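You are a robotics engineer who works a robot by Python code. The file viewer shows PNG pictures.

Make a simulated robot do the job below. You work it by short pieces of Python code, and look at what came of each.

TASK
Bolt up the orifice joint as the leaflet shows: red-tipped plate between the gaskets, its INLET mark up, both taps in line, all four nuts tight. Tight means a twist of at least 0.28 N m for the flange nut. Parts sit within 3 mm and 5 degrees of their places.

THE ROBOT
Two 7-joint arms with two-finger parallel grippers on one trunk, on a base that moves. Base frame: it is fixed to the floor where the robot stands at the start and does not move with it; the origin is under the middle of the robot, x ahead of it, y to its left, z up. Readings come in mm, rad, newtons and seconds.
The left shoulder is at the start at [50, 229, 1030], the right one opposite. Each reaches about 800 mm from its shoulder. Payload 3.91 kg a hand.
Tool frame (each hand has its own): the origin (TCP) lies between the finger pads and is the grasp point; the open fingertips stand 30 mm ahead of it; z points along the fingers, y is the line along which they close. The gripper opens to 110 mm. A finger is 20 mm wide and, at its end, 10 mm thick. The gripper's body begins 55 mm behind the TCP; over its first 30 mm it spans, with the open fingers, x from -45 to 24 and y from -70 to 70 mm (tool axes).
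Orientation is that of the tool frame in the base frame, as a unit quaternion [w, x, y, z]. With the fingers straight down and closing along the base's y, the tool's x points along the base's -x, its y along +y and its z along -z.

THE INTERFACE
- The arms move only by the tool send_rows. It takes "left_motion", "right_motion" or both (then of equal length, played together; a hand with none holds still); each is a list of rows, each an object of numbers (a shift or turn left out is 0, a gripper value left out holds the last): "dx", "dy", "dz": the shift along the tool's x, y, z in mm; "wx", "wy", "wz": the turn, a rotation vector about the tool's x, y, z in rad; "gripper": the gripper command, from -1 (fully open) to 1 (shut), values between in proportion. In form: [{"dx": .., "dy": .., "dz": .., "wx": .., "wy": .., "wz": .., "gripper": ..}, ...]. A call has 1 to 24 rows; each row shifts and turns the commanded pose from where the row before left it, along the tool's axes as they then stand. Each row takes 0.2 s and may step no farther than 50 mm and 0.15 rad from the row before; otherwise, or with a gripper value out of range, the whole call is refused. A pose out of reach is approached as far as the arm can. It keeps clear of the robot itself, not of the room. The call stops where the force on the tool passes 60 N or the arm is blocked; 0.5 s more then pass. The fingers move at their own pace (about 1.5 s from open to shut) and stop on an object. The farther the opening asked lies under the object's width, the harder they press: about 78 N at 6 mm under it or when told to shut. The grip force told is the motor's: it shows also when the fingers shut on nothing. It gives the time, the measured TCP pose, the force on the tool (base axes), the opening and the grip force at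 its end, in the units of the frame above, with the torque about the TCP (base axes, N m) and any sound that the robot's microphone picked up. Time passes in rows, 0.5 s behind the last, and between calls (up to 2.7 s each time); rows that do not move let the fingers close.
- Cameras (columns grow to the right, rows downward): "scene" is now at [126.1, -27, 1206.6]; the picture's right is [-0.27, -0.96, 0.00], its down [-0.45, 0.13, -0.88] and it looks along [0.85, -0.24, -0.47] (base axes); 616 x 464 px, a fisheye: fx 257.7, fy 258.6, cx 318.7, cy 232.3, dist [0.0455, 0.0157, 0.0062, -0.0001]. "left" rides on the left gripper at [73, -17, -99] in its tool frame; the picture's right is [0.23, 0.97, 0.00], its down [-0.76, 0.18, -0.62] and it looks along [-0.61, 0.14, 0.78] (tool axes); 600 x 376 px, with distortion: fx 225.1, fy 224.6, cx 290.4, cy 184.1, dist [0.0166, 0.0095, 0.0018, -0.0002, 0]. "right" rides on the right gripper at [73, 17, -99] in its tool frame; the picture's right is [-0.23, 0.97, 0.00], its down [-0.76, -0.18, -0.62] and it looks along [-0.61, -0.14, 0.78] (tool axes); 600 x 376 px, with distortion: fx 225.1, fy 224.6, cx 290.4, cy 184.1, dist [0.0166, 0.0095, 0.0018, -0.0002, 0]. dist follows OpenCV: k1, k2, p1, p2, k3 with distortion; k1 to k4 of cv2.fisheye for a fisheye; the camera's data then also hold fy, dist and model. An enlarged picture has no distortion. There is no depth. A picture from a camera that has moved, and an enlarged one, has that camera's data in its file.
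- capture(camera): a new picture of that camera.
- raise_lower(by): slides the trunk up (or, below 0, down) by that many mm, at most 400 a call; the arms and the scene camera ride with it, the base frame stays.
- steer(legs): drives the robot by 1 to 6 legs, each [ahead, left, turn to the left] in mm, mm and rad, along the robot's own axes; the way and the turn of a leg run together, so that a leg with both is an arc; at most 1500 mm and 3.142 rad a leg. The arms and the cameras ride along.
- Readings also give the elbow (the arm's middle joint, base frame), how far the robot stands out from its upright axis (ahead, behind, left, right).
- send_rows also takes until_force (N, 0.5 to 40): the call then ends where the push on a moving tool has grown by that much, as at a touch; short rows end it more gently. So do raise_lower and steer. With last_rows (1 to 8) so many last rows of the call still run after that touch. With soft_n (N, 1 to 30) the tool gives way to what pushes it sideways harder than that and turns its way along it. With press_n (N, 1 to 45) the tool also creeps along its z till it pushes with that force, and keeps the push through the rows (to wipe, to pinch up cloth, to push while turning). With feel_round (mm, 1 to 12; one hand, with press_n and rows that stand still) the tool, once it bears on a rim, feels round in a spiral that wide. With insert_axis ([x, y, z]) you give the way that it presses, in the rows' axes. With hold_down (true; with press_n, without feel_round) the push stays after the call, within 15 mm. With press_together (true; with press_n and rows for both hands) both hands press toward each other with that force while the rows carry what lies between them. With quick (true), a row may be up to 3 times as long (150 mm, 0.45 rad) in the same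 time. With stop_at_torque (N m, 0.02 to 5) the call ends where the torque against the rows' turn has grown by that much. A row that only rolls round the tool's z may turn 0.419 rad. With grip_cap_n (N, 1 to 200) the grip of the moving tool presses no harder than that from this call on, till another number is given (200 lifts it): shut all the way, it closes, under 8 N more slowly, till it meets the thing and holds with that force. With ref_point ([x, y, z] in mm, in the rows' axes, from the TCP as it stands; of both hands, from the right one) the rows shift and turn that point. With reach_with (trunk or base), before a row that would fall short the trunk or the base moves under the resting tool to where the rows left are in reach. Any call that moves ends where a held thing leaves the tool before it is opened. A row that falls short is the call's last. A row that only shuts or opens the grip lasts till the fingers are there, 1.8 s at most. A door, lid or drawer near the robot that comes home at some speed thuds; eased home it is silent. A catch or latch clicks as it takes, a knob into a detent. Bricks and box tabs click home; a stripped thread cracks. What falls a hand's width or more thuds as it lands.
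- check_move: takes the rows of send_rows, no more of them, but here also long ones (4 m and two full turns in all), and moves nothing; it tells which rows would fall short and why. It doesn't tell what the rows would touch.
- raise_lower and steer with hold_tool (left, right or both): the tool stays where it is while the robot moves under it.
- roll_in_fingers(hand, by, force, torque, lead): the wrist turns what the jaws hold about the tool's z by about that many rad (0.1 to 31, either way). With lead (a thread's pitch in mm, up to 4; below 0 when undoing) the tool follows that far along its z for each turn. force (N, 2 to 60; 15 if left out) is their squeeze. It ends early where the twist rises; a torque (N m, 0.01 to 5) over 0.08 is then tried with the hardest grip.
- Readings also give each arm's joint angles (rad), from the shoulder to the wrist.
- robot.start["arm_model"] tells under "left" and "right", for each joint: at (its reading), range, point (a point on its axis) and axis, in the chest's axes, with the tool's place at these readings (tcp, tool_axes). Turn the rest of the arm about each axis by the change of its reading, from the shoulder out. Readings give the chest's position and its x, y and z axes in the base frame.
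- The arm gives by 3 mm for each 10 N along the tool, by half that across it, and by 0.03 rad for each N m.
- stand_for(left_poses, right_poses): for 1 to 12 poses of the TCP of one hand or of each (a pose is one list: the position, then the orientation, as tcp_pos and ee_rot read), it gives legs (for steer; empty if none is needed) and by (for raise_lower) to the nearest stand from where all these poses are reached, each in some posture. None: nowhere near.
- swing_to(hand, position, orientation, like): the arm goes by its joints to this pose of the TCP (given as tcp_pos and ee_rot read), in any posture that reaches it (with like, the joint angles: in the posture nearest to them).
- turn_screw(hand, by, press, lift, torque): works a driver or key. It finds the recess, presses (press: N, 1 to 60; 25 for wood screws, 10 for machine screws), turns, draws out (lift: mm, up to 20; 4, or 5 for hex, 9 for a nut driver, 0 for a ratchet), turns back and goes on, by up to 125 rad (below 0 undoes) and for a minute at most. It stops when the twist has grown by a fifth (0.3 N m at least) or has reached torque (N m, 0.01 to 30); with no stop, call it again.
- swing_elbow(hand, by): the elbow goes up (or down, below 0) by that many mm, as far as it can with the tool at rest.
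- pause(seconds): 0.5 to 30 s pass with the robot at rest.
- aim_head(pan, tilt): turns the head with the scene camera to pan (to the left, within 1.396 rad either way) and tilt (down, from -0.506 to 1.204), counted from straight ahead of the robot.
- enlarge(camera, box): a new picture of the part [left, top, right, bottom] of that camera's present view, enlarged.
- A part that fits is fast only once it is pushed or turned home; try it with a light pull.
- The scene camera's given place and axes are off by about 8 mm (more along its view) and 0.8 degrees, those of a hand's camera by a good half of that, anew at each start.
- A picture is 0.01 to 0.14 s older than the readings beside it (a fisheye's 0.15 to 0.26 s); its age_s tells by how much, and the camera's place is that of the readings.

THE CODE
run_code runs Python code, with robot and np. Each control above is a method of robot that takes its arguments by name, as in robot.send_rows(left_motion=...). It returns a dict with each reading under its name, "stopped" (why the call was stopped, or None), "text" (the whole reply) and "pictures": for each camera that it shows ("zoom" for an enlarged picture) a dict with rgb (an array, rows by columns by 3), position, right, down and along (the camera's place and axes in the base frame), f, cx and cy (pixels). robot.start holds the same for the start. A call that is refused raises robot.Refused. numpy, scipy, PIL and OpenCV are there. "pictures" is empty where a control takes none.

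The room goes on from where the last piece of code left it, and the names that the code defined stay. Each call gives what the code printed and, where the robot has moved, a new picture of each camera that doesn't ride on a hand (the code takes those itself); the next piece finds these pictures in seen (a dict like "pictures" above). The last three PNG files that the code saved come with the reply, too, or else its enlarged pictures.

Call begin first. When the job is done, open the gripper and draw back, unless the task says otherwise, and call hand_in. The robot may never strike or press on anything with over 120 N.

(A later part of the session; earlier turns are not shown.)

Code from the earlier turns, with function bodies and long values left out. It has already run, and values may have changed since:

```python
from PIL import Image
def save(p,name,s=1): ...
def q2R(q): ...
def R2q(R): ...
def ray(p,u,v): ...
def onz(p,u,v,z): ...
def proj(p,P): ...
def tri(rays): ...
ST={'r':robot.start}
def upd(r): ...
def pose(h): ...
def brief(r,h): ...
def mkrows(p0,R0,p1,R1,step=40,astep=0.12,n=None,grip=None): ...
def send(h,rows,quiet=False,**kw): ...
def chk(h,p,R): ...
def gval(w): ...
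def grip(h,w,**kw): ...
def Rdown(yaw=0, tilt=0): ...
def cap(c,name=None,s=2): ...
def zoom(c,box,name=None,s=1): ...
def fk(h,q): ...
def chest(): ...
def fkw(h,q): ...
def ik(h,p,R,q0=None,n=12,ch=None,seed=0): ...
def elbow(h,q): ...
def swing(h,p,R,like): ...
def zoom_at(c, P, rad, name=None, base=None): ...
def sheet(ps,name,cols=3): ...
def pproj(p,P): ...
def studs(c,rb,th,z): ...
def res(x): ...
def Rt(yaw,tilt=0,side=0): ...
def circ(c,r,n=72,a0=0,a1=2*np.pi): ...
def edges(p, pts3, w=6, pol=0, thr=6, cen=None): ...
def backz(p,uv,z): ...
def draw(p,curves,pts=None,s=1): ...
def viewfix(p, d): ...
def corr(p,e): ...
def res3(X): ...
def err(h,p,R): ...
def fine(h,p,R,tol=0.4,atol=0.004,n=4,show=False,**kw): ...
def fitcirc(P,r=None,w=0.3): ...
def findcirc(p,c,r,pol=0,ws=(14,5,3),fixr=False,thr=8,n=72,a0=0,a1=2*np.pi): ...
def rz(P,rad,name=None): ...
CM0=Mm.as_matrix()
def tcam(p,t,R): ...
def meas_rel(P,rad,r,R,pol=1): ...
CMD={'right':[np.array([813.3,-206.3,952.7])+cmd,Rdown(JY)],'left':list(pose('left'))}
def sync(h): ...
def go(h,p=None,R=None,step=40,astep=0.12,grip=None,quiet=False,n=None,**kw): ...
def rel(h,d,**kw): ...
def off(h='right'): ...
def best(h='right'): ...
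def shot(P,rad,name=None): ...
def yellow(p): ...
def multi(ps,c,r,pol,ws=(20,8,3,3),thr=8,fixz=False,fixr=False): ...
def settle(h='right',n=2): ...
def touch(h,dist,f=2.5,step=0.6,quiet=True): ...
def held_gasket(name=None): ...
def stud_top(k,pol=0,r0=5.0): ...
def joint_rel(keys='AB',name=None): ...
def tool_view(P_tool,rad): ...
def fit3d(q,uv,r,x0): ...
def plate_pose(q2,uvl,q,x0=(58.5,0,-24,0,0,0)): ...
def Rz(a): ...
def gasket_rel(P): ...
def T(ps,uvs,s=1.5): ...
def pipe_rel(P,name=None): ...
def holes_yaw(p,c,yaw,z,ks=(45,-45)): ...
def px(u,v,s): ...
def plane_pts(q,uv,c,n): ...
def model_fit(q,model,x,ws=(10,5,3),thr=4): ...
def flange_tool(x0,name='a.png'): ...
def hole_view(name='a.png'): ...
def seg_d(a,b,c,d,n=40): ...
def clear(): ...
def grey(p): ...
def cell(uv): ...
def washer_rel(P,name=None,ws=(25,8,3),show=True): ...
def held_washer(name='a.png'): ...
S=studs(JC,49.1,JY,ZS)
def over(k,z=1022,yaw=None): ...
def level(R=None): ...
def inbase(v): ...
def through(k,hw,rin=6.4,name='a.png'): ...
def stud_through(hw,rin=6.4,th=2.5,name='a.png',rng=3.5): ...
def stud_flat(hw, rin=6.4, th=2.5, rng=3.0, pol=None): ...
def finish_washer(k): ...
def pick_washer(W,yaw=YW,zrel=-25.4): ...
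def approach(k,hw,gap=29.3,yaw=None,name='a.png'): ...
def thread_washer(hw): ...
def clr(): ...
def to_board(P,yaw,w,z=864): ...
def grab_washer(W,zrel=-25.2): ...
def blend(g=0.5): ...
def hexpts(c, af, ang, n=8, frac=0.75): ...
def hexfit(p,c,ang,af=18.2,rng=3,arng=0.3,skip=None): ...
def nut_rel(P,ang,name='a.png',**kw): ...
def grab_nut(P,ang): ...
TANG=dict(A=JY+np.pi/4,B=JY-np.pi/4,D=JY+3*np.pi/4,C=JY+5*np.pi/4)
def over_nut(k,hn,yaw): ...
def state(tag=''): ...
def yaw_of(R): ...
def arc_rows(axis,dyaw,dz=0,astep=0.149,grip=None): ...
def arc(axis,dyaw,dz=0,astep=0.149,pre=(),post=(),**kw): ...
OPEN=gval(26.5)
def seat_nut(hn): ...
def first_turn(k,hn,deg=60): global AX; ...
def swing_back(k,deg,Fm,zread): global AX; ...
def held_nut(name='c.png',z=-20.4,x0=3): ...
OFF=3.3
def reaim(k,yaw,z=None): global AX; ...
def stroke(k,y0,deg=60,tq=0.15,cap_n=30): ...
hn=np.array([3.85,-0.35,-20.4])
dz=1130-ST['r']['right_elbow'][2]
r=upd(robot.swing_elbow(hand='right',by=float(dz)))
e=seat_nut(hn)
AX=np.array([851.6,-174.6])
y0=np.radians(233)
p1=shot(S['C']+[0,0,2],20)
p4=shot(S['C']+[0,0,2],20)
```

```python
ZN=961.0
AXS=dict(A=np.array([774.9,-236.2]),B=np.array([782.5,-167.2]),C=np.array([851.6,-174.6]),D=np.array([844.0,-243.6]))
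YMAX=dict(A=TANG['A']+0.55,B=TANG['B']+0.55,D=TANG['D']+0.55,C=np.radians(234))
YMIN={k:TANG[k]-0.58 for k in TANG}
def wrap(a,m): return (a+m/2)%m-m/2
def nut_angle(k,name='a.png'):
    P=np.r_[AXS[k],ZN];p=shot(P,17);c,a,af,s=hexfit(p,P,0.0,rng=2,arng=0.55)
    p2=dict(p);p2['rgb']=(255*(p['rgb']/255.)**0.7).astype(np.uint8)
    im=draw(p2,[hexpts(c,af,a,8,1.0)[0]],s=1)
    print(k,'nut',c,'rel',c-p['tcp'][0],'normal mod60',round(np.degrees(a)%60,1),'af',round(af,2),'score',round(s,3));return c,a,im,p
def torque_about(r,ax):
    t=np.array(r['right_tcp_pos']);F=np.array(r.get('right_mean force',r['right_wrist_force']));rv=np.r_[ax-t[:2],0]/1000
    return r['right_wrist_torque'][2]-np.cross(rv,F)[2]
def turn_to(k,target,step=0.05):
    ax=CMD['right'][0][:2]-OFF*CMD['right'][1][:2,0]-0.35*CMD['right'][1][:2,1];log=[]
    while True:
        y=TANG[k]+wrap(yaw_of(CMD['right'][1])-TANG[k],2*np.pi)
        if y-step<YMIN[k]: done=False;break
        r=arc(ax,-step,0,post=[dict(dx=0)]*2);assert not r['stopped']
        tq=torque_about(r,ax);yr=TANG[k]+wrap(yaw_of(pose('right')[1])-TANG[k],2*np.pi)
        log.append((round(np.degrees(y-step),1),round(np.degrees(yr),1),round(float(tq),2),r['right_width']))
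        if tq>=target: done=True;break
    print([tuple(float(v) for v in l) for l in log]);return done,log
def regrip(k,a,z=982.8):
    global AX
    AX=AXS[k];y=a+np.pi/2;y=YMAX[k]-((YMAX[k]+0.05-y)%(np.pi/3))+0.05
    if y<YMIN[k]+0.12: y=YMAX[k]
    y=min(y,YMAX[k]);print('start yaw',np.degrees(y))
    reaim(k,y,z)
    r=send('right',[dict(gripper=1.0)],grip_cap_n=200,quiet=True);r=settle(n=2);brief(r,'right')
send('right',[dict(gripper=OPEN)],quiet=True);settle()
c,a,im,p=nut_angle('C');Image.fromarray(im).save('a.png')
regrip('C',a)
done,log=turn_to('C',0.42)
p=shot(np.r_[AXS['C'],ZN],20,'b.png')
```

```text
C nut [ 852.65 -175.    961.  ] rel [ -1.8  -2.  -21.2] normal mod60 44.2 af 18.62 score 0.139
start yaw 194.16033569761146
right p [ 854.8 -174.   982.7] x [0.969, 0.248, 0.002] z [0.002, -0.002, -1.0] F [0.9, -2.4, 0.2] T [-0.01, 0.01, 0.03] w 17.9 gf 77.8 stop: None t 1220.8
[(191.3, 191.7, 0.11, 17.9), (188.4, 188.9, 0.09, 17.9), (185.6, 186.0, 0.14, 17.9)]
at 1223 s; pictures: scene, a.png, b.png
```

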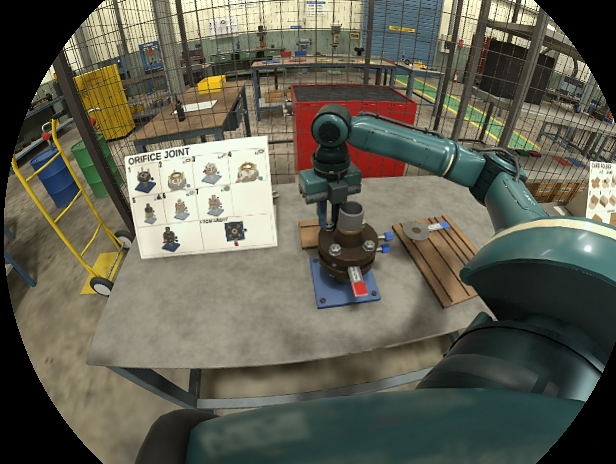

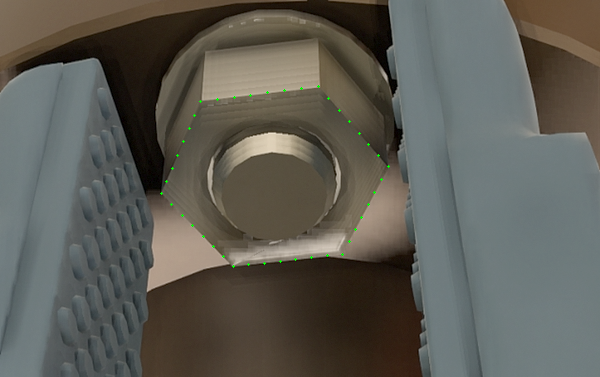

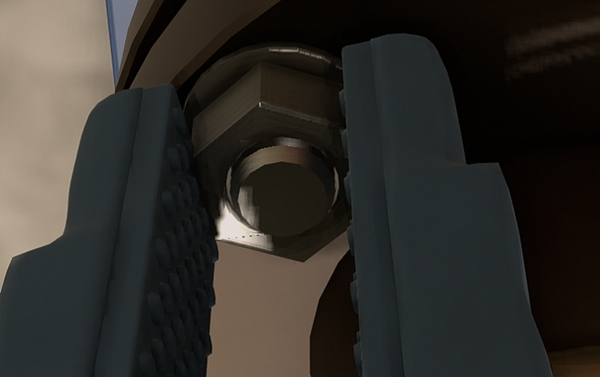

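```python
def tighten(k,target,n=4):
    for i in range(n):
        send('right',[dict(gripper=OPEN)],quiet=True);settle()
        c,a,im,p=nut_angle(k)
        regrip(k,a)
        done,log=turn_to(k,target)
        if done:break
    return done,log
done,log=tighten('C',0.42,n=2)
p=shot(np.r_[AXS['C'],ZN],20,'b.png')
```

```text
C nut [ 853.01 -174.93  961.  ] rel [ -1.78  -0.66 -21.9 ] normal mod60 35.4 af 18.63 score 0.15
start yaw 234.0
right p [ 853.4 -171.1  982.7] x [0.578, 0.816, 0.003] z [0.007, -0.001, -1.0] F [2.6, -1.9, -0.2] T [0.0, -0.04, 0.17] w 19.6 gf 77.7 stop: None t 1227.5
[(231.1, 231.8, 0.18, 19.1), (228.3, 228.9, 0.16, 19.1), (225.4, 225.9, 0.21, 19.2), (222.5, 223.2, 0.26, 19.1), (219.7, 220.4, 0.22, 19.1), (216.8, 217.5, 0.26, 18.7), (213.9, 214.8, 0.28, 18.0), (211.1, 211.9, 0.21, 17.9), (208.2, 209.0, 0.25, 17.9), (205.4, 206.2, 0.2, 17.9), (202.5, 203.3, 0.25, 17.8), (199.6, 200.4, 0.21, 17.8), (196.8, 197.2, 0.14, 17.8), (193.9, 194.7, 0.2, 17.8), (191.0, 191.7, 0.23, 17.8), (188.2, 188.9, 0.24, 17.8)]
C nut [ 851.94 -175.03  961.  ] rel [ -2.75  -0.82 -23.15] normal mod60 40.7 af 18.23 score 0.124
start yaw 234.0
right p [ 853.8 -170.9  982. ] x [0.584, 0.812, 0.001] z [0.003, -0.001, -1.0] F [0.4, 1.1, 0.6] T [0.04, 0.05, 0.11] w 19.6 gf 78.2 stop: None t 1244.2
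[(231.1, 231.8, 0.32, 19.6), (228.3, 229.0, 0.26, 19.6), (225.4, 226.3, 0.27, 19.6), (222.5, 223.4, 0.39, 19.6), (219.7, 220.6, 0.24, 19.6), (216.8, 217.9, 0.29, 19.6), (213.9, 214.9, 0.29, 19.6), (211.1, 212.0, 0.29, 19.6), (208.2, 209.0, 0.31, 19.6), (205.4, 206.4, 0.3, 19.6), (202.5, 203.5, 0.33, 19.6), (199.6, 200.7, 0.36, 19.6), (196.8, 197.8, 0.45, 19.6)]
at 1253 s; pictures: scene, b.png
```

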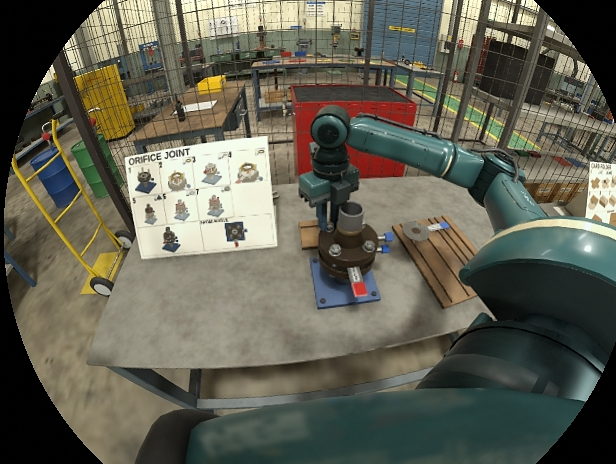

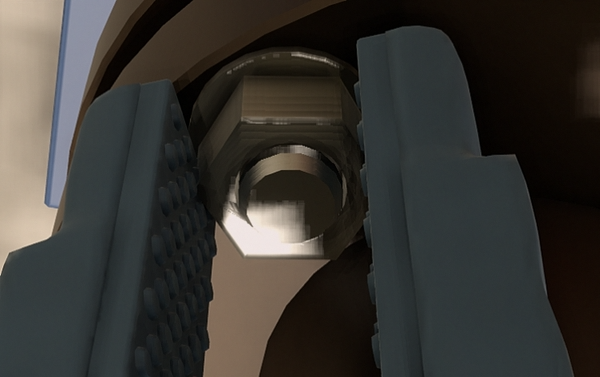

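```python
ax=CMD['right'][0][:2]-OFF*CMD['right'][1][:2,0]-0.35*CMD['right'][1][:2,1]
def tq_mean(ax,n=4):
    v=[]
    for i in range(n):
        r=settle(n=2);v.append(torque_about(r,ax))
    return float(np.mean(v)),np.round(v,2)
def fine_yaw():
    p=cap('right');M=np.stack([p['right'],p['down'],p['along']],1)@CM0.T;return np.degrees(yaw_of(M))%360
print(tq_mean(ax),np.degrees(yaw_of(CMD['right'][1]))%360,np.degrees(yaw_of(pose('right')[1]))%360)
for i in range(4):
    r=arc(ax,-0.015,0);t,v=tq_mean(ax,3)
    print(round(t,3),v,'cmd',round(np.degrees(yaw_of(CMD['right'][1]))%360,2),'read',round(np.degrees(yaw_of(pose('right')[1]))%360,2),ST['r']['right_width'],ST['r']['right_mean force'])
    if t>0.5:break
```

```text
(0.16586179873620122, array([0.23, 0.14, 0.13, 0.16])) 196.7577589388609 197.49330889277553
0.183 [0.25 0.19 0.11] cmd 195.9 read 196.68 19.5 [-0.43, -0.37, 0.05]
0.164 [0.19 0.14 0.15] cmd 195.04 read 195.76 19.5 [-2.65, 0.58, 0.05]
0.167 [0.19 0.18 0.12] cmd 194.18 read 195.06 19.5 [-2.4, 0.87, -0.38]
0.228 [0.27 0.23 0.19] cmd 193.32 read 194.01 19.5 [-2.67, 1.05, 0.19]
at 1263 s; pictures: scene
```

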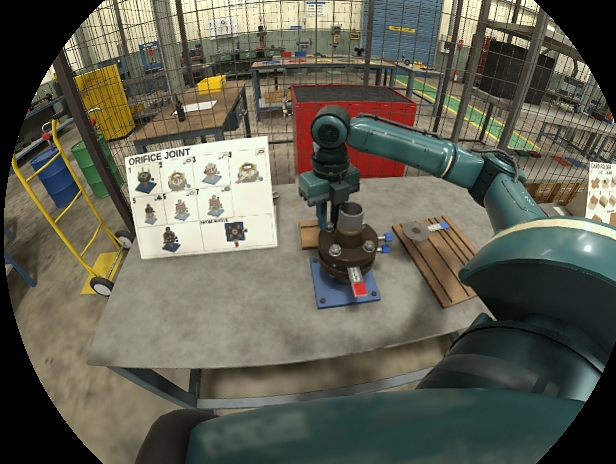

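```python
def slow_turn(k,tq,astep=0.04):
    ax=CMD['right'][0][:2]-OFF*CMD['right'][1][:2,0]-0.35*CMD['right'][1][:2,1]
    y=TANG[k]+wrap(yaw_of(CMD['right'][1])-TANG[k],2*np.pi);y0r=yaw_of(pose('right')[1])
    span=min(y-YMIN[k],24*astep-1e-3);t0=ST['r']['right_wrist_torque'][2];w0=ST['r']['right_width']
    r=arc(ax,-span,0,astep=astep,stop_at_torque=tq)
    print(k,'asked',round(np.degrees(span),1),'turned',round(np.degrees(wrap(y0r-yaw_of(pose('right')[1]),2*np.pi)),1),'T0',t0,'T',r['right_wrist_torque'],'F',r['right_wrist_force'],'w',w0,r['right_width'],'stop',bool(r['stopped']))
    return bool(r['stopped'])
def look_nut(k):
    send('right',[dict(gripper=OPEN)],quiet=True);settle()
    return nut_angle(k)
c,a,im0,p=look_nut('C')
regrip('C',a)
st=slow_turn('C',0.45)
c,a2,im1,p=look_nut('C');sheet([im0,im1],'a.png',2)
```

```text
C nut [ 851.78 -174.57  961.  ] rel [ -3.23  -0.87 -21.11] normal mod60 58.5 af 18.01 score 0.133
start yaw 208.5090817615598
right p [ 855.6 -171.6  983.3] x [0.874, 0.486, 0.002] z [0.001, 0.002, -1.0] F [-1.3, 2.0, -0.4] T [0.03, 0.01, 0.03] w 17.6 gf 78.1 stop: None t 1266.5
ARC STOP: stopped in row 3 (right hand): the torque grew by the amount asked; the commanded pose is now the measured one []
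C asked 23.2 turned 2.0 T0 0.03 T [0.02, 0.06, -0.24] F [-0.1, 1.5, 0.5] w 17.6 17.5 stop True
C nut [ 851.57 -173.16  961.  ] rel [ -4.18  -1.26 -22.25] normal mod60 58.3 af 18.06 score 0.121
at 1269 s; pictures: scene, a.png
```

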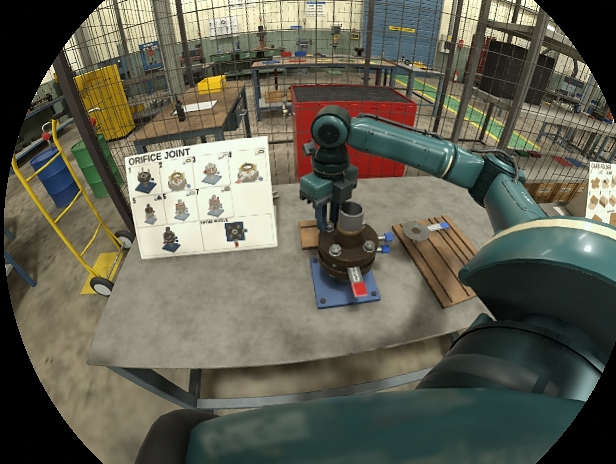

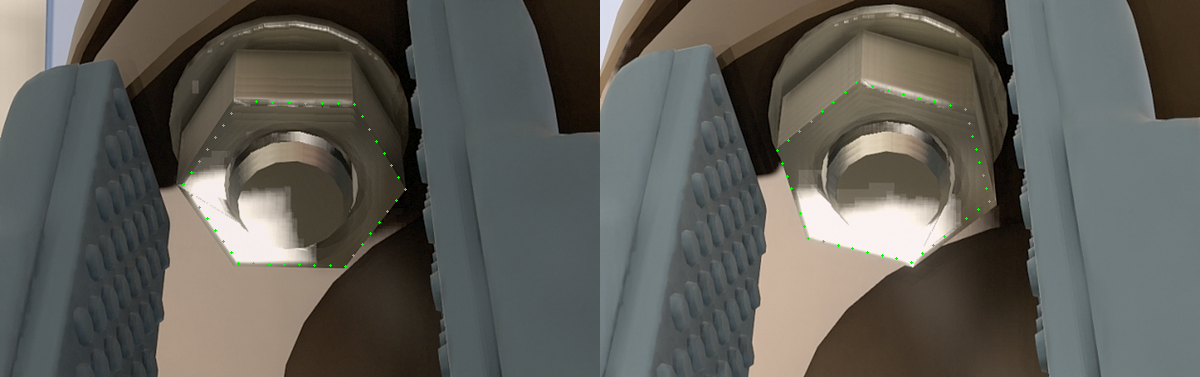

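```python
def load_test(k,target=0.42,step=0.012,nmax=14):
    ax=CMD['right'][0][:2]-OFF*CMD['right'][1][:2,0]-0.35*CMD['right'][1][:2,1];out=[]
    for i in range(nmax):
        y=TANG[k]+wrap(yaw_of(CMD['right'][1])-TANG[k],2*np.pi)
        if y-step<YMIN[k]:break
        r=arc(ax,-step,0);t0=torque_about(r,ax);t,v=tq_mean(ax,3);out.append(t)
        print(round(float(t0),2),v,'cmd',round(np.degrees(yaw_of(CMD['right'][1]))%360,2),'read',round(np.degrees(yaw_of(pose('right')[1]))%360,2),ST['r']['right_width'])
        if t>target:break
    return out
regrip('C',a2)
out=load_test('C',0.42,nmax=10)
```

```text
start yaw 208.3385594001014
right p [ 855.  -172.5  981.2] x [0.877, 0.48, 0.005] z [0.002, 0.007, -1.0] F [-1.2, 2.5, 0.2] T [0.03, 0.01, -0.06] w 17.9 gf 78.5 stop: None t 1270.7
0.07 [ 0.03  0.03 -0.03] cmd 207.65 read 208.24 17.9
0.2 [0.17 0.16 0.14] cmd 206.96 read 207.66 17.9
0.29 [0.17 0.17 0.12] cmd 206.28 read 206.82 17.9
0.26 [0.17 0.18 0.16] cmd 205.59 read 206.13 17.9
0.33 [0.23 0.19 0.14] cmd 204.9 read 205.29 17.9
0.29 [0.27 0.18 0.13] cmd 204.21 read 204.82 17.9
0.33 [0.27 0.21 0.14] cmd 203.53 read 204.01 17.9
0.3 [0.23 0.18 0.14] cmd 202.84 read 203.32 17.9
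0.26 [0.28 0.18 0.12] cmd 202.15 read 202.96 17.9
0.32 [0.25 0.22 0.24] cmd 201.46 read 202.26 17.9
at 1290 s; pictures: scene
```

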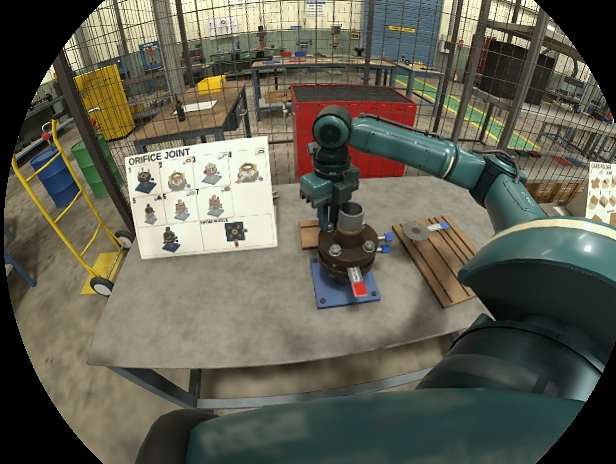

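```python
def step_turn(k,target=0.40,step=0.04):
    ax=CMD['right'][0][:2]-OFF*CMD['right'][1][:2,0]-0.35*CMD['right'][1][:2,1];out=[];done=False
    while True:
        y=TANG[k]+wrap(yaw_of(CMD['right'][1])-TANG[k],2*np.pi)
        if y-step<YMIN[k]:break
        r=arc(ax,-step,0);assert not r['stopped']
        out.append(round(float(torque_about(r,ax)),2))
        if (len(out)>=3 and np.mean(out[-3:])>=target and min(out[-3:])>0.33) or out[-1]>0.62: done=True;break
    print(k,out,'yaw',round(np.degrees(yaw_of(pose('right')[1]))%360,1),'w',ST['r']['right_width'],'done',done);return done,out
done,out=step_turn('C')
c,a3,im1,p=look_nut('C');Image.fromarray(im1).save('a.png')
```

```text
C [0.86] yaw 201.1 w 17.9 done True
C nut [ 851.58 -174.84  961.  ] rel [ -2.62  -0.93 -21.04] normal mod60 53.2 af 18.15 score 0.11
at 1292 s; pictures: scene, a.png
```

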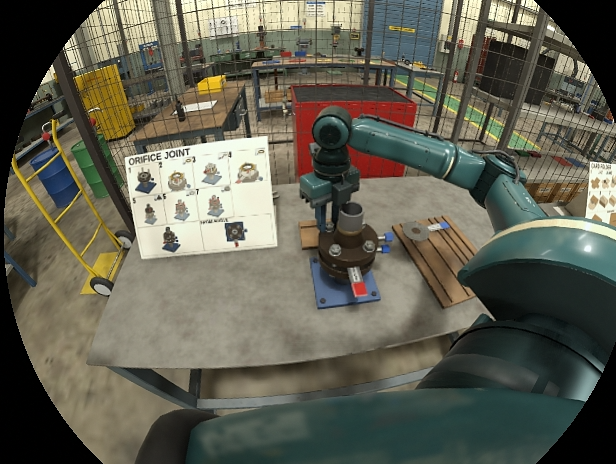

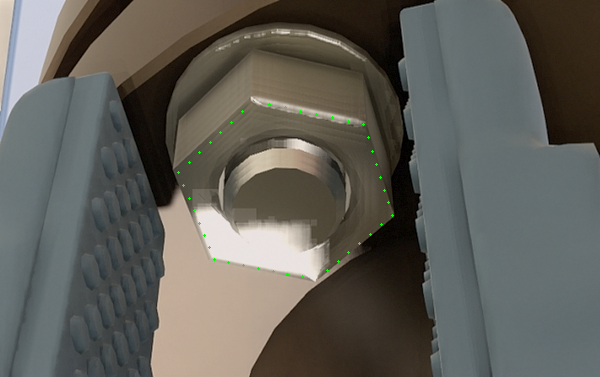

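```python
def step_turn(k,hard=0.5):
    ax=CMD['right'][0][:2]-OFF*CMD['right'][1][:2,0]-0.35*CMD['right'][1][:2,1];out=[];done=False
    while True:
        step=0.04 if (not out or out[-1]<0.3) else 0.02
        if not out: step=0.02
        y=TANG[k]+wrap(yaw_of(CMD['right'][1])-TANG[k],2*np.pi)
        if y-step<YMIN[k]:break
        r=arc(ax,-step,0);assert not r['stopped']
        out.append(round(float(torque_about(r,ax)),2))
        if out[-1]>=hard: done=True;break
    print(k,out,'yaw',round(np.degrees(yaw_of(pose('right')[1]))%360,1),'w',ST['r']['right_width'],'F',ST['r']['right_wrist_force'],'done',done);return done,out
def goto_nut(k):
    t=CMD['right'][0]
    go('right',[t[0],t[1],1030],step=10,quiet=True,grip=OPEN);go('right',[t[0],t[1],1080],step=30,quiet=True)
    y=yaw_of(CMD['right'][1]);y=y+2*np.pi if y<-2 else y
    yt=min(TANG[k],np.radians(210))
    for yy in np.linspace(y,yt,3)[1:]:
        R=Rdown(yy);go('right',np.r_[AXS[k]+OFF*R[:2,0],1080],R,step=30,astep=0.14,quiet=True)
    go('right',np.r_[CMD['right'][0][:2],1000],step=15,quiet=True,until_force=5);settle(n=3);blend(0.5);level();off();clear()
    c,a,im,p=nut_angle(k);e=c-p['tcp'][0]+OFF*CMD['right'][1][:,0];assert np.hypot(*e[:2])<3.5
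    r=go('right',np.r_[CMD['right'][0][:2]+0.5*e[:2],983.0],step=2,quiet=True,until_force=4);assert not r['stopped']
def tighten(k,n=5):
    ims=[]
    for i in range(n):
        c,a,im,p=look_nut(k);ims.append(im)
        regrip(k,a)
        done,out=step_turn(k)
        if done:break
    c,a,im,p=look_nut(k);ims.append(im);sheet(ims,'a.png',3);FINAL[k]=np.degrees(a)%60
    return done
FINAL={'C':53.2}
goto_nut('A')
print(tighten('A'))
```

```text
cmd-read [-0.34 -0.03  0.15] [-1.  4. -6.]
q [1.482, 1.433, -1.337, 2.22, 1.646, -1.693, 0.482] elbow [634.6, -505.4, 1149.2] forearm axis to pipe 174.0
A nut [ 775.22 -234.88  961.  ] rel [  2.39   3.33 -38.78] normal mod60 43.8 af 18.22 score 0.105
A nut [ 774.89 -236.32  961.  ] rel [  2.46   1.17 -21.75] normal mod60 43.4 af 18.88 score 0.147
start yaw 13.402102943772409
right p [ 770.9 -237.2  981.8] x [-0.972, -0.234, 0.0] z [0.0, -0.002, -1.0] F [0.3, 1.1, -0.5] T [0.1, -0.03, 0.07] w 17.5 gf 78.1 stop: None t 1308.8
A [0.25, 0.31, 0.33, 0.34, 0.33, 0.26] yaw 6.5 w 17.5 F [0.2, -0.3, 0.2] done False
A nut [ 775.54 -235.79  961.  ] rel [  4.11   1.18 -21.6 ] normal mod60 36.4 af 18.5 score 0.139
start yaw 66.4241025976893
right p [ 772.3 -238.9  981.8] x [-0.395, -0.919, -0.003] z [0.003, 0.002, -1.0] F [2.5, -0.5, 0.2] T [-0.03, -0.05, 0.03] w 17.7 gf 77.7 stop: None t 1315.9
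A [0.24, 0.29, 0.33, 0.31, 0.31, 0.32, 0.3, 0.31, 0.3, 0.3, 0.33, 0.3, 0.38, 0.35, 0.35, 0.39, 0.31, 0.34, 0.39, 0.36, 0.38, 0.36, 0.35, 0.43, 0.41, 0.38, 0.38, 0.4, 0.32, 0.39, 0.38, 0.39, 0.46, 0.39, 0.39, 0.4, 0.4, 0.38, 0.41, 0.41, 0.43, 0.48, 0.4, 0.42, 0.41, 0.41, 0.41, 0.46, 0.44, 0.48, 0.35] yaw 6.5 w 17.7 F [4.7, -4.2, 1.2] done False
A nut [ 774.49 -236.51  961.  ] rel [  3.37  -0.28 -21.3 ] normal mod60 37.0 af 18.32 score 0.125
start yaw 67.00673191582713
right p [ 773.1 -237.5  983. ] x [-0.388, -0.922, 0.004] z [0.001, -0.004, -1.0] F [2.9, -1.7, -0.2] T [0.0, -0.02, -0.01] w 17.7 gf 78.1 stop: None t 1342.4
A [0.45, 0.43, 0.49, 0.47, 0.45, 0.51] yaw 61.3 w 17.7 F [4.1, -0.6, -0.4] done True
A nut [ 774.2  -236.53  961.  ] rel [  1.43   1.09 -22.1 ] normal mod60 31.8 af 18.58 score 0.153
True
at 1346 s; pictures: scene, a.png
```

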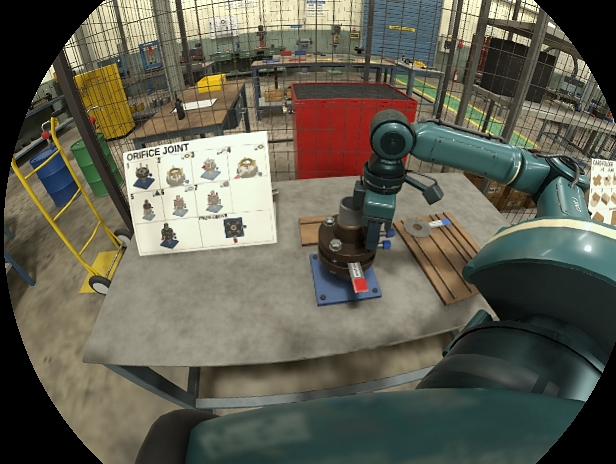

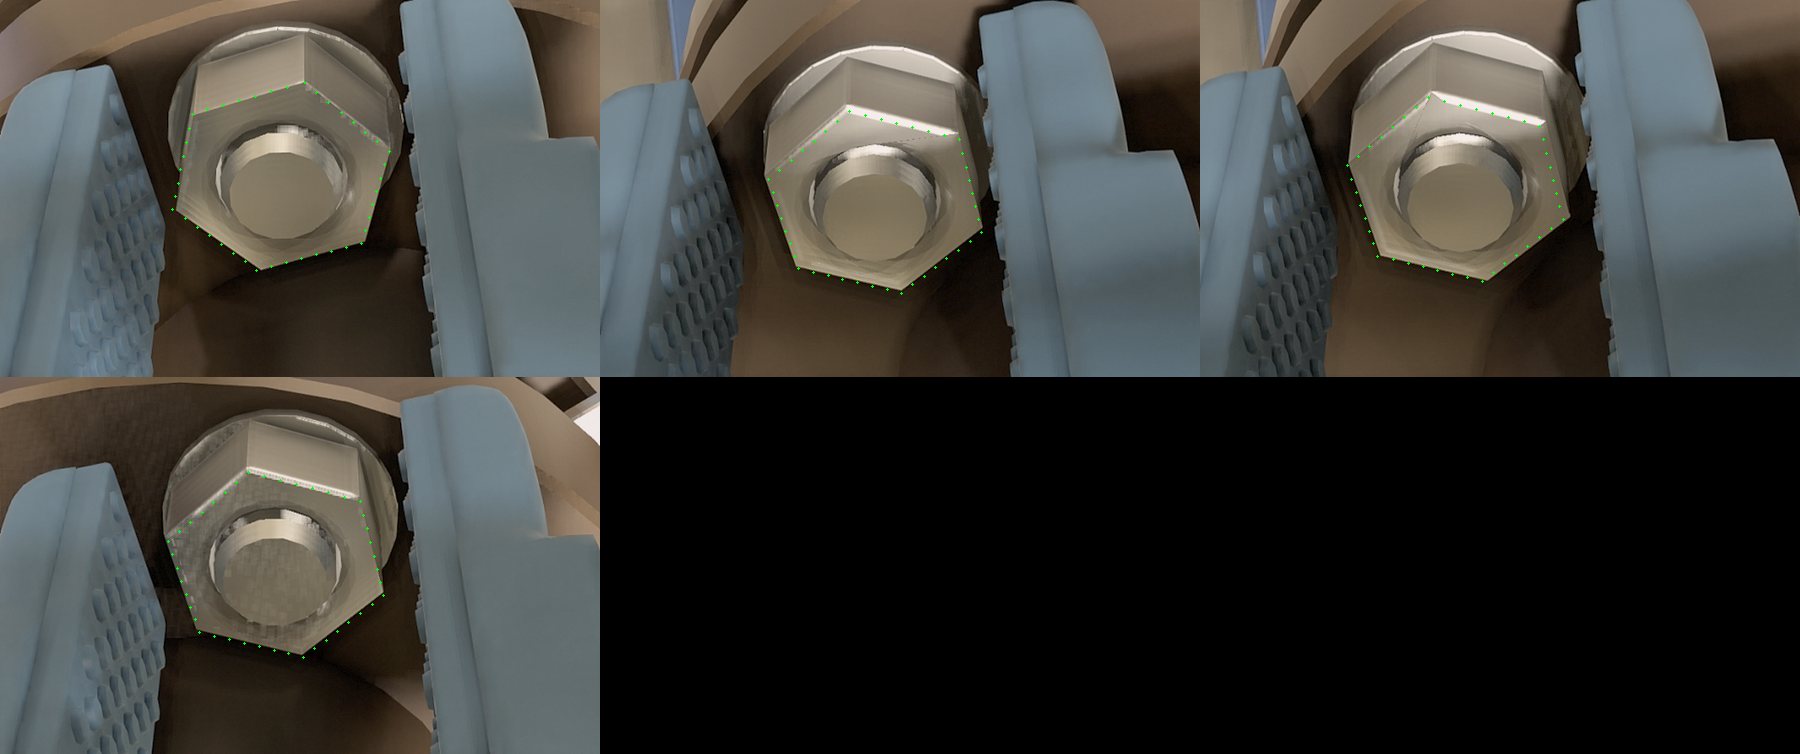

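```python
def step_turn(k,hard=0.46):
    ax=CMD['right'][0][:2]-OFF*CMD['right'][1][:2,0]-0.35*CMD['right'][1][:2,1];out=[];done=False
    while True:
        step=0.04 if (not out or out[-1]<0.38) else 0.025
        if not out: step=0.022
        y=TANG[k]+wrap(yaw_of(CMD['right'][1])-TANG[k],2*np.pi)
        if y-step<YMIN[k]:break
        r=arc(ax,-step,0);assert not r['stopped']
        out.append(round(float(torque_about(r,ax)),2))
        if out[-1]>=0.56 or (len(out)>=3 and np.mean(out[-3:])>=hard): done=True;break
    print(k,out,'yaw',round(np.degrees(yaw_of(pose('right')[1]))%360,1),'w',ST['r']['right_width'],'F',ST['r']['right_wrist_force'],'done',done);return done,out
goto_nut('D')
print(tighten('D'))
```

```text
cmd-read [-0.67 -1.09  0.1 ] [ 6. -3. -2.]
q [1.278, 1.29, -1.105, 1.932, 1.56, -1.777, -1.255] elbow [666.9, -477.8, 1130.0] forearm axis to pipe 172.0
D nut [ 844.61 -244.08  961.  ] rel [ -0.65   1.26 -39.15] normal mod60 19.9 af 18.33 score 0.155
D nut [ 844.38 -244.11  961.  ] rel [ -1.04   3.22 -22.25] normal mod60 18.4 af 18.51 score 0.148
start yaw 108.37920822824158
right p [ 844.9 -247.4  984.8] x [0.311, -0.95, -0.004] z [0.001, 0.004, -1.0] F [-2.8, -0.9, 0.4] T [0.0, 0.03, 0.01] w 17.7 gf 77.9 stop: None t 1362.5
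D [0.08, 0.05, 0.12, 0.09, 0.08, 0.13] yaw 96.2 w 17.7 F [0.3, -1.2, -0.9] done False
D nut [ 844.   -244.59  961.  ] rel [ -0.35   2.4  -22.83] normal mod60 5.9 af 18.49 score 0.147
start yaw 155.86246487435113
right p [ 847.4 -246.2  981.2] x [0.915, -0.403, -0.005] z [-0.006, -0.001, -1.0] F [-0.9, -2.3, 0.0] T [-0.04, 0.06, 0.08] w 17.7 gf 77.9 stop: None t 1370.2
D [0.1, 0.1, 0.08, 0.12, 0.13, 0.14, 0.15, 0.16, 0.16, 0.16, 0.13, 0.14, 0.13, 0.13, 0.18, 0.17, 0.2, 0.21, 0.23, 0.22, 0.22, 0.23, 0.21, 0.24, 0.19, 0.24] yaw 98.4 w 17.8 F [-1.4, -6.5, 0.3] done False
D nut [ 844.18 -243.61  961.  ] rel [ -0.28   3.36 -21.06] normal mod60 8.1 af 18.56 score 0.15
start yaw 158.075288507106
right p [ 848.1 -245.   983.8] x [0.929, -0.369, -0.004] z [-0.004, -0.001, -1.0] F [-1.4, -3.0, -0.5] T [-0.06, 0.01, 0.02] w 18.0 gf 77.9 stop: None t 1387.3
D [0.26, 0.31, 0.3, 0.29, 0.3, 0.3, 0.3, 0.26, 0.33, 0.82] yaw 138.3 w 18.0 F [-1.2, -3.5, -0.6] done True
D nut [ 844.91 -245.45  961.  ] rel [ -1.69   0.64 -21.64] normal mod60 48.9 af 18.59 score 0.156
True
at 1393 s; pictures: scene, a.png
```

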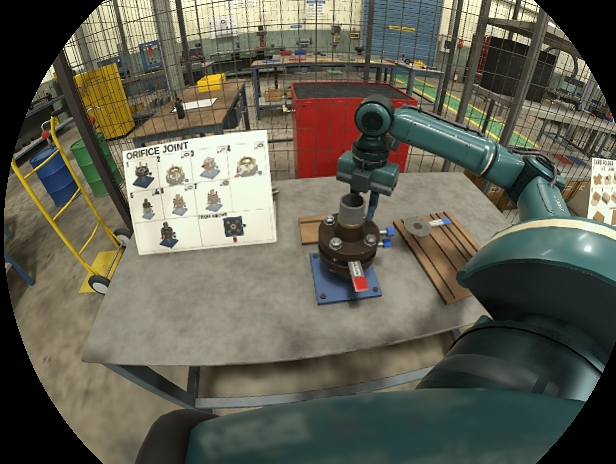

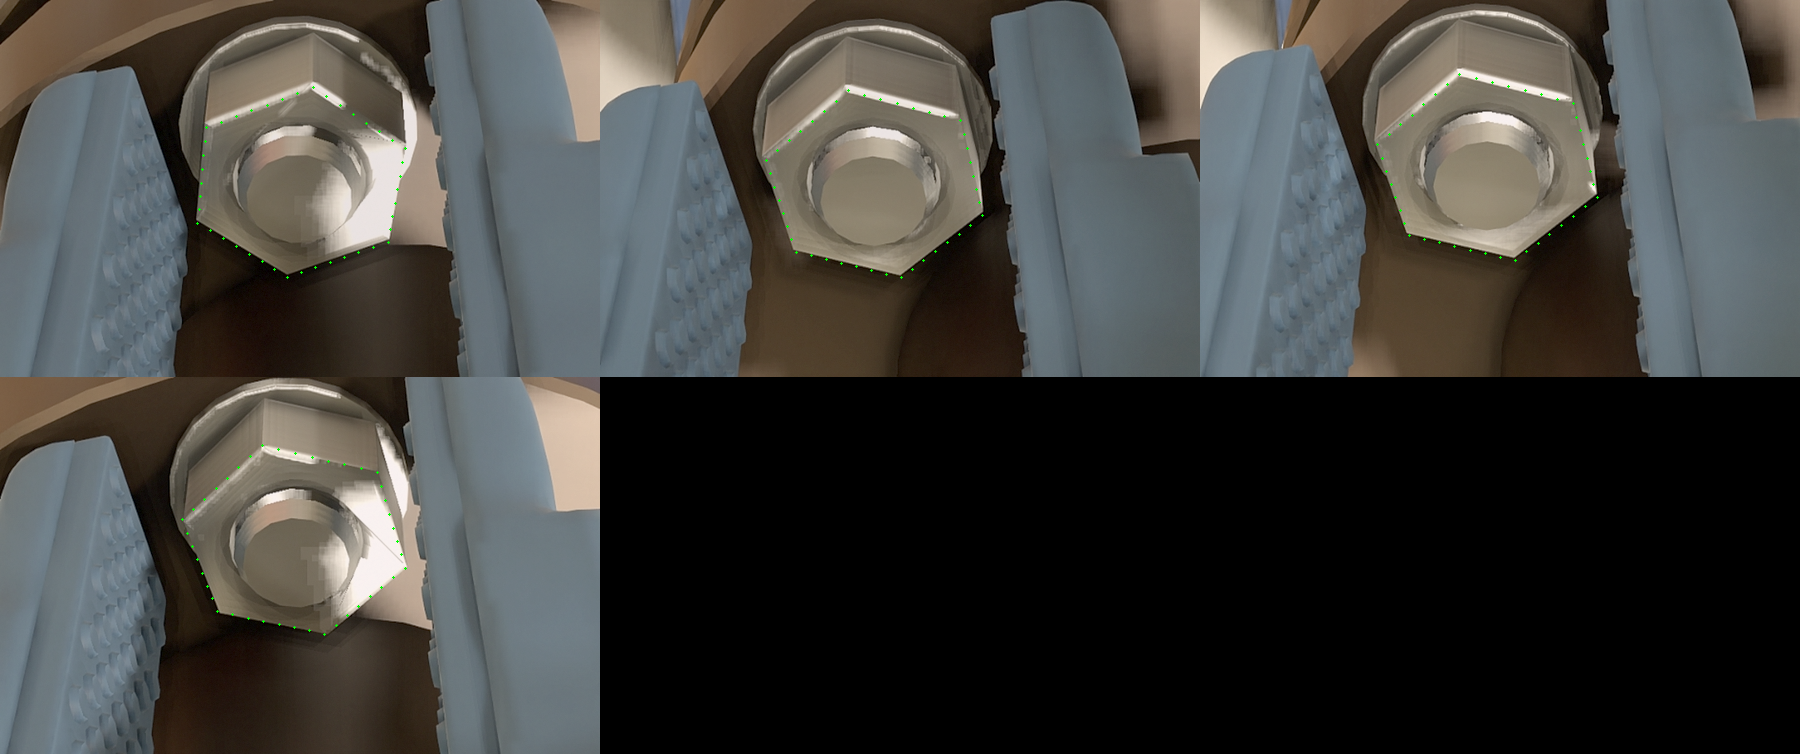

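```python
def step_turn(k):
    ax=CMD['right'][0][:2]-OFF*CMD['right'][1][:2,0]-0.35*CMD['right'][1][:2,1];out=[];done=False
    while True:
        step=0.04 if (not out or out[-1]<0.27) else 0.025
        if not out: step=0.022
        y=TANG[k]+wrap(yaw_of(CMD['right'][1])-TANG[k],2*np.pi)
        if y-step<YMIN[k]:break
        r=arc(ax,-step,0);assert not r['stopped']
        out.append(round(float(torque_about(r,ax)),2))
        if out[-1]>=0.62: done=True;break
    print(k,out,'yaw',round(np.degrees(yaw_of(pose('right')[1]))%360,1),'w',ST['r']['right_width'],'F',ST['r']['right_wrist_force'],'done',done);return done,out
goto_nut('B')
print(tighten('B'))
```

```text
cmd-read [-0.23 -0.16 -0.35] [ 8.  0. -2.]
q [1.539, 1.166, -1.41, 2.15, 1.632, -1.691, 2.251] elbow [700.2, -451.1, 1155.5] forearm axis to pipe 167.0
B nut [ 780.83 -166.77  961.  ] rel [  0.04  -2.39 -39.42] normal mod60 37.8 af 18.3 score 0.136
B nut [ 782.56 -167.85  961.  ] rel [  2.83  -3.51 -22.8 ] normal mod60 38.4 af 18.29 score 0.157
start yaw -51.57076924078
right p [ 780.1 -164.2  981.2] x [-0.623, 0.782, -0.002] z [-0.002, -0.004, -1.0] F [-2.0, -1.5, 0.2] T [-0.04, 0.08, 0.0] w 18.0 gf 77.7 stop: None t 1410.9
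B [0.08, 0.09, 0.08, 0.13, 0.11, 0.15, 0.12, 0.12, 0.17, 0.14, 0.15, 0.18, 0.16, 0.16] yaw 278.0 w 18.0 F [-2.8, 1.5, -0.5] done False
B nut [ 782.25 -166.79  961.  ] rel [ -0.13  -3.28 -21.16] normal mod60 7.9 af 18.86 score 0.135
start yaw -22.052176018403507
right p [ 779.2 -165.2  984.3] x [-0.927, 0.375, -0.0] z [-0.0, -0.002, -1.0] F [-0.1, -1.3, 0.2] T [-0.03, 0.03, 0.01] w 17.9 gf 77.7 stop: None t 1421.9
B [0.23, 0.22, 0.2, 0.15, 0.15, 0.21, 0.24, 0.23, 0.27, 0.24, 0.27, 0.19, 0.24, 0.28, 0.22, 0.25, 0.3, 0.24, 0.31, 0.3, 0.3, 0.29, 0.27, 0.3, 0.23, 0.32, 0.31, 0.25, 0.33, 0.25, 0.34, 0.33, 0.38] yaw 277.1 w 17.9 F [-0.4, -0.4, 0.0] done False
B nut [ 782.36 -166.05  961.  ] rel [  0.25  -2.94 -22.59] normal mod60 5.7 af 18.79 score 0.138
start yaw -24.27139277259192
right p [ 779.2 -164.5  982.7] x [-0.914, 0.405, 0.001] z [0.001, 0.004, -1.0] F [1.3, 1.5, 0.3] T [0.03, 0.0, 0.07] w 17.9 gf 77.9 stop: None t 1441.0
B [0.36, 0.34, 0.34, 0.33, 0.38, 0.35, 0.35, 0.39, 0.42, 0.41, 0.4, 0.41, 0.4, 0.39, 0.39, 0.4, 0.75] yaw 313.3 w 17.9 F [1.3, 0.2, 2.6] done True
B nut [ 782.44 -167.06  961.  ] rel [  2.27  -2.55 -21.04] normal mod60 43.8 af 18.16 score 0.136
True
at 1449 s; pictures: scene, a.png
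```

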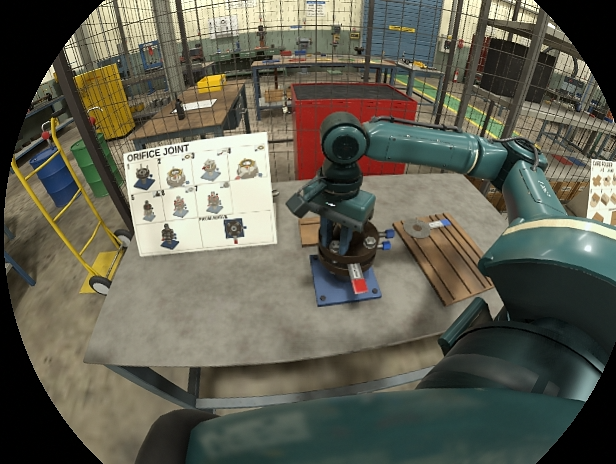

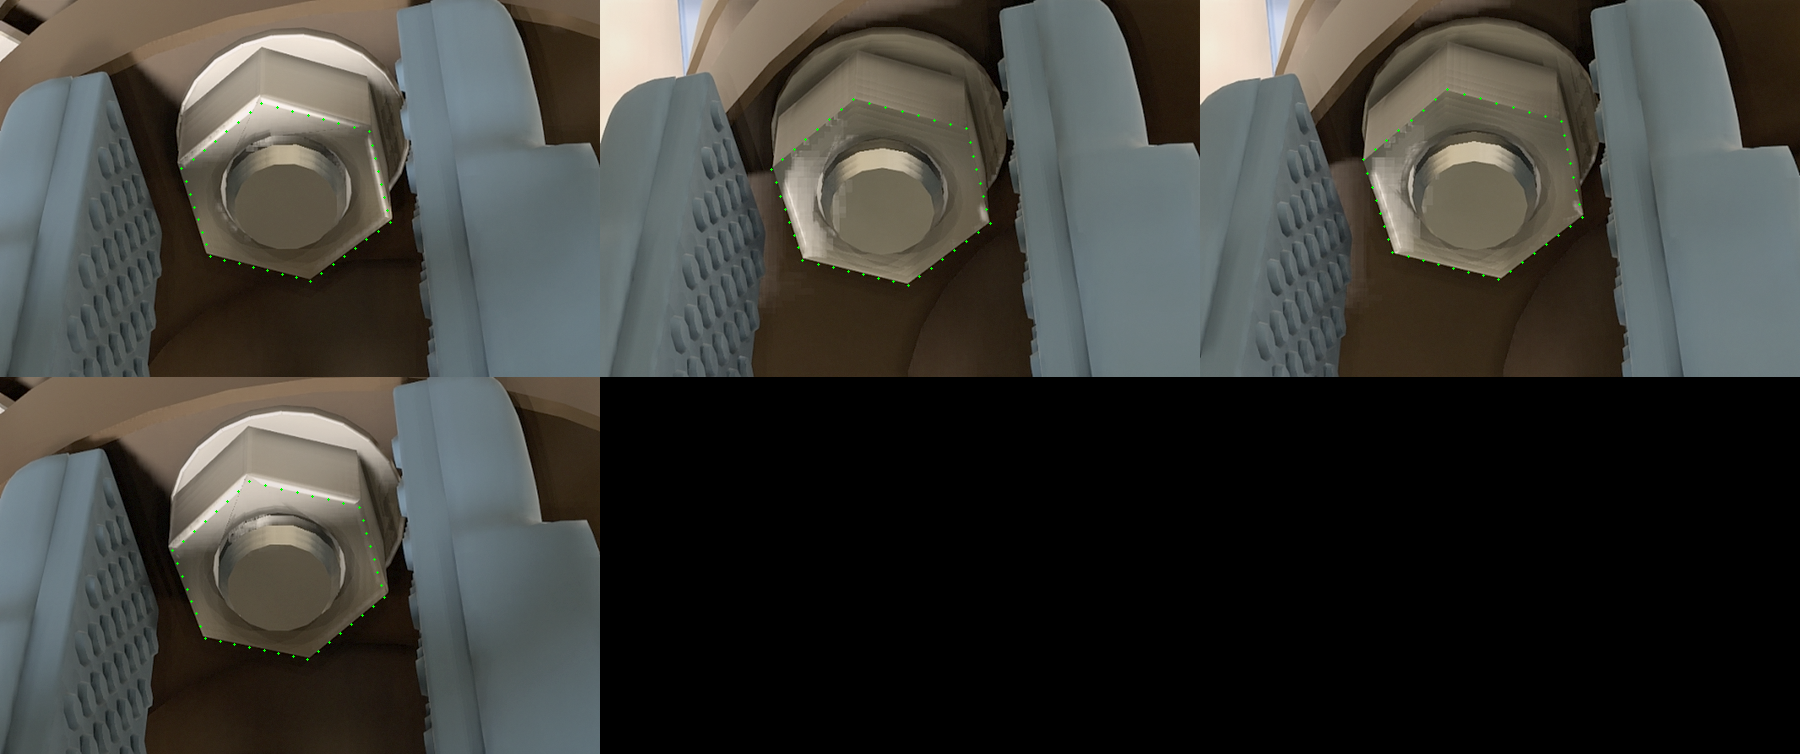

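```python
goto_nut('A')
print(tighten('A',n=2),FINAL)
```

```text
cmd-read [ 0.01  0.47 -0.5 ] [ 3. -1. -4.]
q [1.375, 1.429, -1.234, 2.218, 1.637, -1.703, 0.48] elbow [635.7, -503.0, 1148.5] forearm axis to pipe 175.0
A nut [ 774.14 -235.69  961.  ] rel [  1.83   3.28 -39.75] normal mod60 34.1 af 18.37 score 0.114
A nut [ 773.43 -236.76  961.  ] rel [  2.42   0.8  -21.55] normal mod60 32.4 af 18.41 score 0.129
start yaw 62.44547223799515
right p [ 773.8 -239.1  984.2] x [-0.455, -0.89, 0.002] z [-0.002, -0.001, -1.0] F [-2.6, 0.5, 0.1] T [0.04, 0.04, -0.04] w 17.7 gf 78.1 stop: None t 1464.2
A [0.17, 0.36, 0.39, 0.35, 0.37, 0.33, 0.37, 0.39, 0.36, 0.43, 0.39, 0.4, 0.41, 0.73] yaw 43.5 w 17.7 F [0.7, -1.0, 1.9] done True
A nut [ 774.07 -237.29  961.  ] rel [  1.8    1.37 -22.  ] normal mod60 14.8 af 18.76 score 0.13
True {'C': 53.2, 'A': np.float64(14.7674247755747), 'D': np.float64(48.86955649918257), 'B': np.float64(43.84135833139692)}
at 1472 s; pictures: scene, a.png
```

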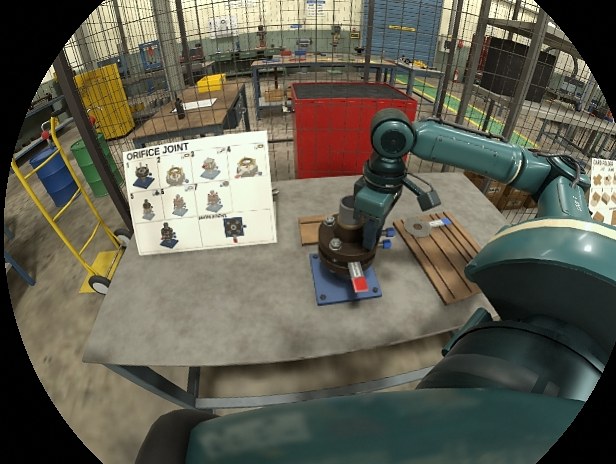

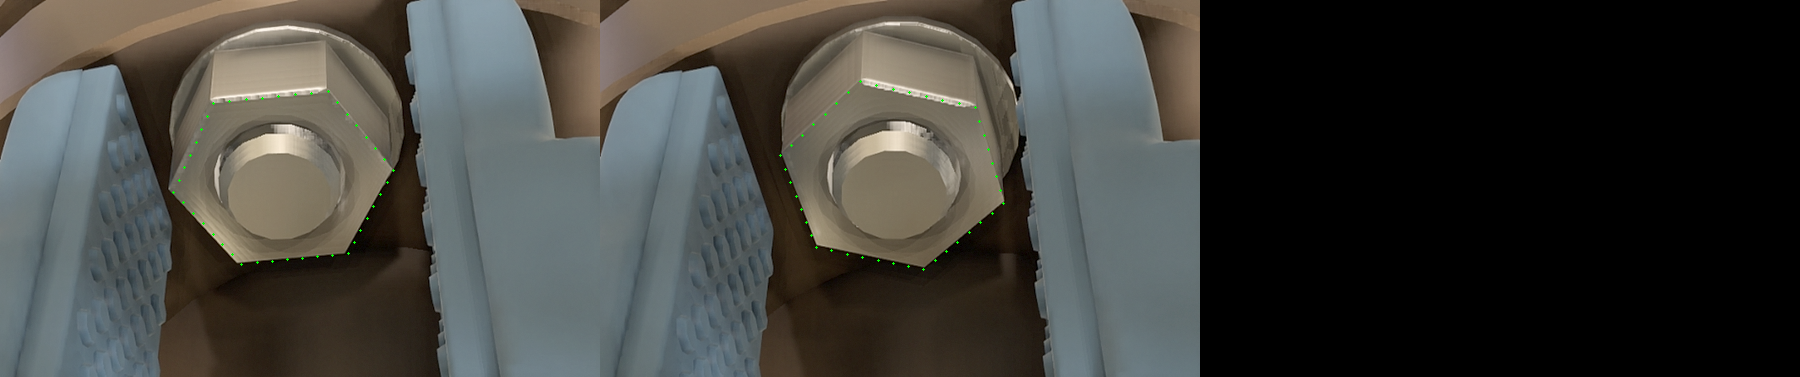

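```python
goto_nut('C')
print(tighten('C',n=2),FINAL)
goto_nut('D')
print(tighten('D',n=2),FINAL)
```

```text
cmd-read [-0.27  0.12  0.3 ] [ 4. -5. -7.]
q [1.496, 1.096, -1.37, 1.868, 1.583, -1.707, -2.536] elbow [711.8, -433.3, 1146.0] forearm axis to pipe 158.0
C nut [ 853.3  -174.93  961.  ] rel [ -1.36  -2.2  -38.55] normal mod60 51.7 af 18.15 score 0.149
C nut [ 852.98 -174.56  961.  ] rel [ -2.25  -2.28 -21.9 ] normal mod60 52.5 af 18.34 score 0.138
start yaw 202.51046937612304
right p [ 855.5 -172.8  983.4] x [0.922, 0.386, -0.003] z [-0.005, 0.003, -1.0] F [0.8, -0.7, -0.3] T [-0.02, 0.0, -0.03] w 18.1 gf 77.9 stop: None t 1489.1
C [0.37, 0.75] yaw 201.6 w 18.1 F [0.5, -0.7, -0.2] done True
C nut [ 852.94 -174.09  961.  ] rel [ -2.31  -0.87 -22.12] normal mod60 53.3 af 18.53 score 0.145
True {'C': np.float64(53.344294929498446), 'A': np.float64(14.7674247755747), 'D': np.float64(48.86955649918257), 'B': np.float64(43.84135833139692)}
cmd-read [-0.17  0.21  0.55] [ 0. -0. -6.]
q [1.475, 1.318, -1.365, 1.929, 1.588, -1.681, -1.271] elbow [661.7, -482.0, 1154.1] forearm axis to pipe 173.0
D nut [ 844.47 -245.25  961.  ] rel [ -1.95   1.05 -38.17] normal mod60 49.3 af 18.46 score 0.16
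D nut [ 845.03 -244.46  961.  ] rel [ -1.46   3.02 -22.15] normal mod60 47.9 af 18.43 score 0.156
start yaw 137.8988517278569
right p [ 846.9 -246.6  984.5] x [0.746, -0.666, 0.0] z [0.003, 0.003, -1.0] F [0.2, 0.8, 0.1] T [-0.07, 0.05, 0.07] w 17.8 gf 77.8 stop: None t 1507.1
D [0.73] yaw 138.2 w 17.8 F [-0.4, -0.1, 0.1] done True
D nut [ 844.15 -243.95  961.  ] rel [ -2.36   2.52 -22.85] normal mod60 50.0 af 18.38 score 0.142
True {'C': np.float64(53.344294929498446), 'A': np.float64(14.7674247755747), 'D': np.float64(50.036106025308754), 'B': np.float64(43.84135833139692)}
at 1509 s; pictures: scene, a.png
```

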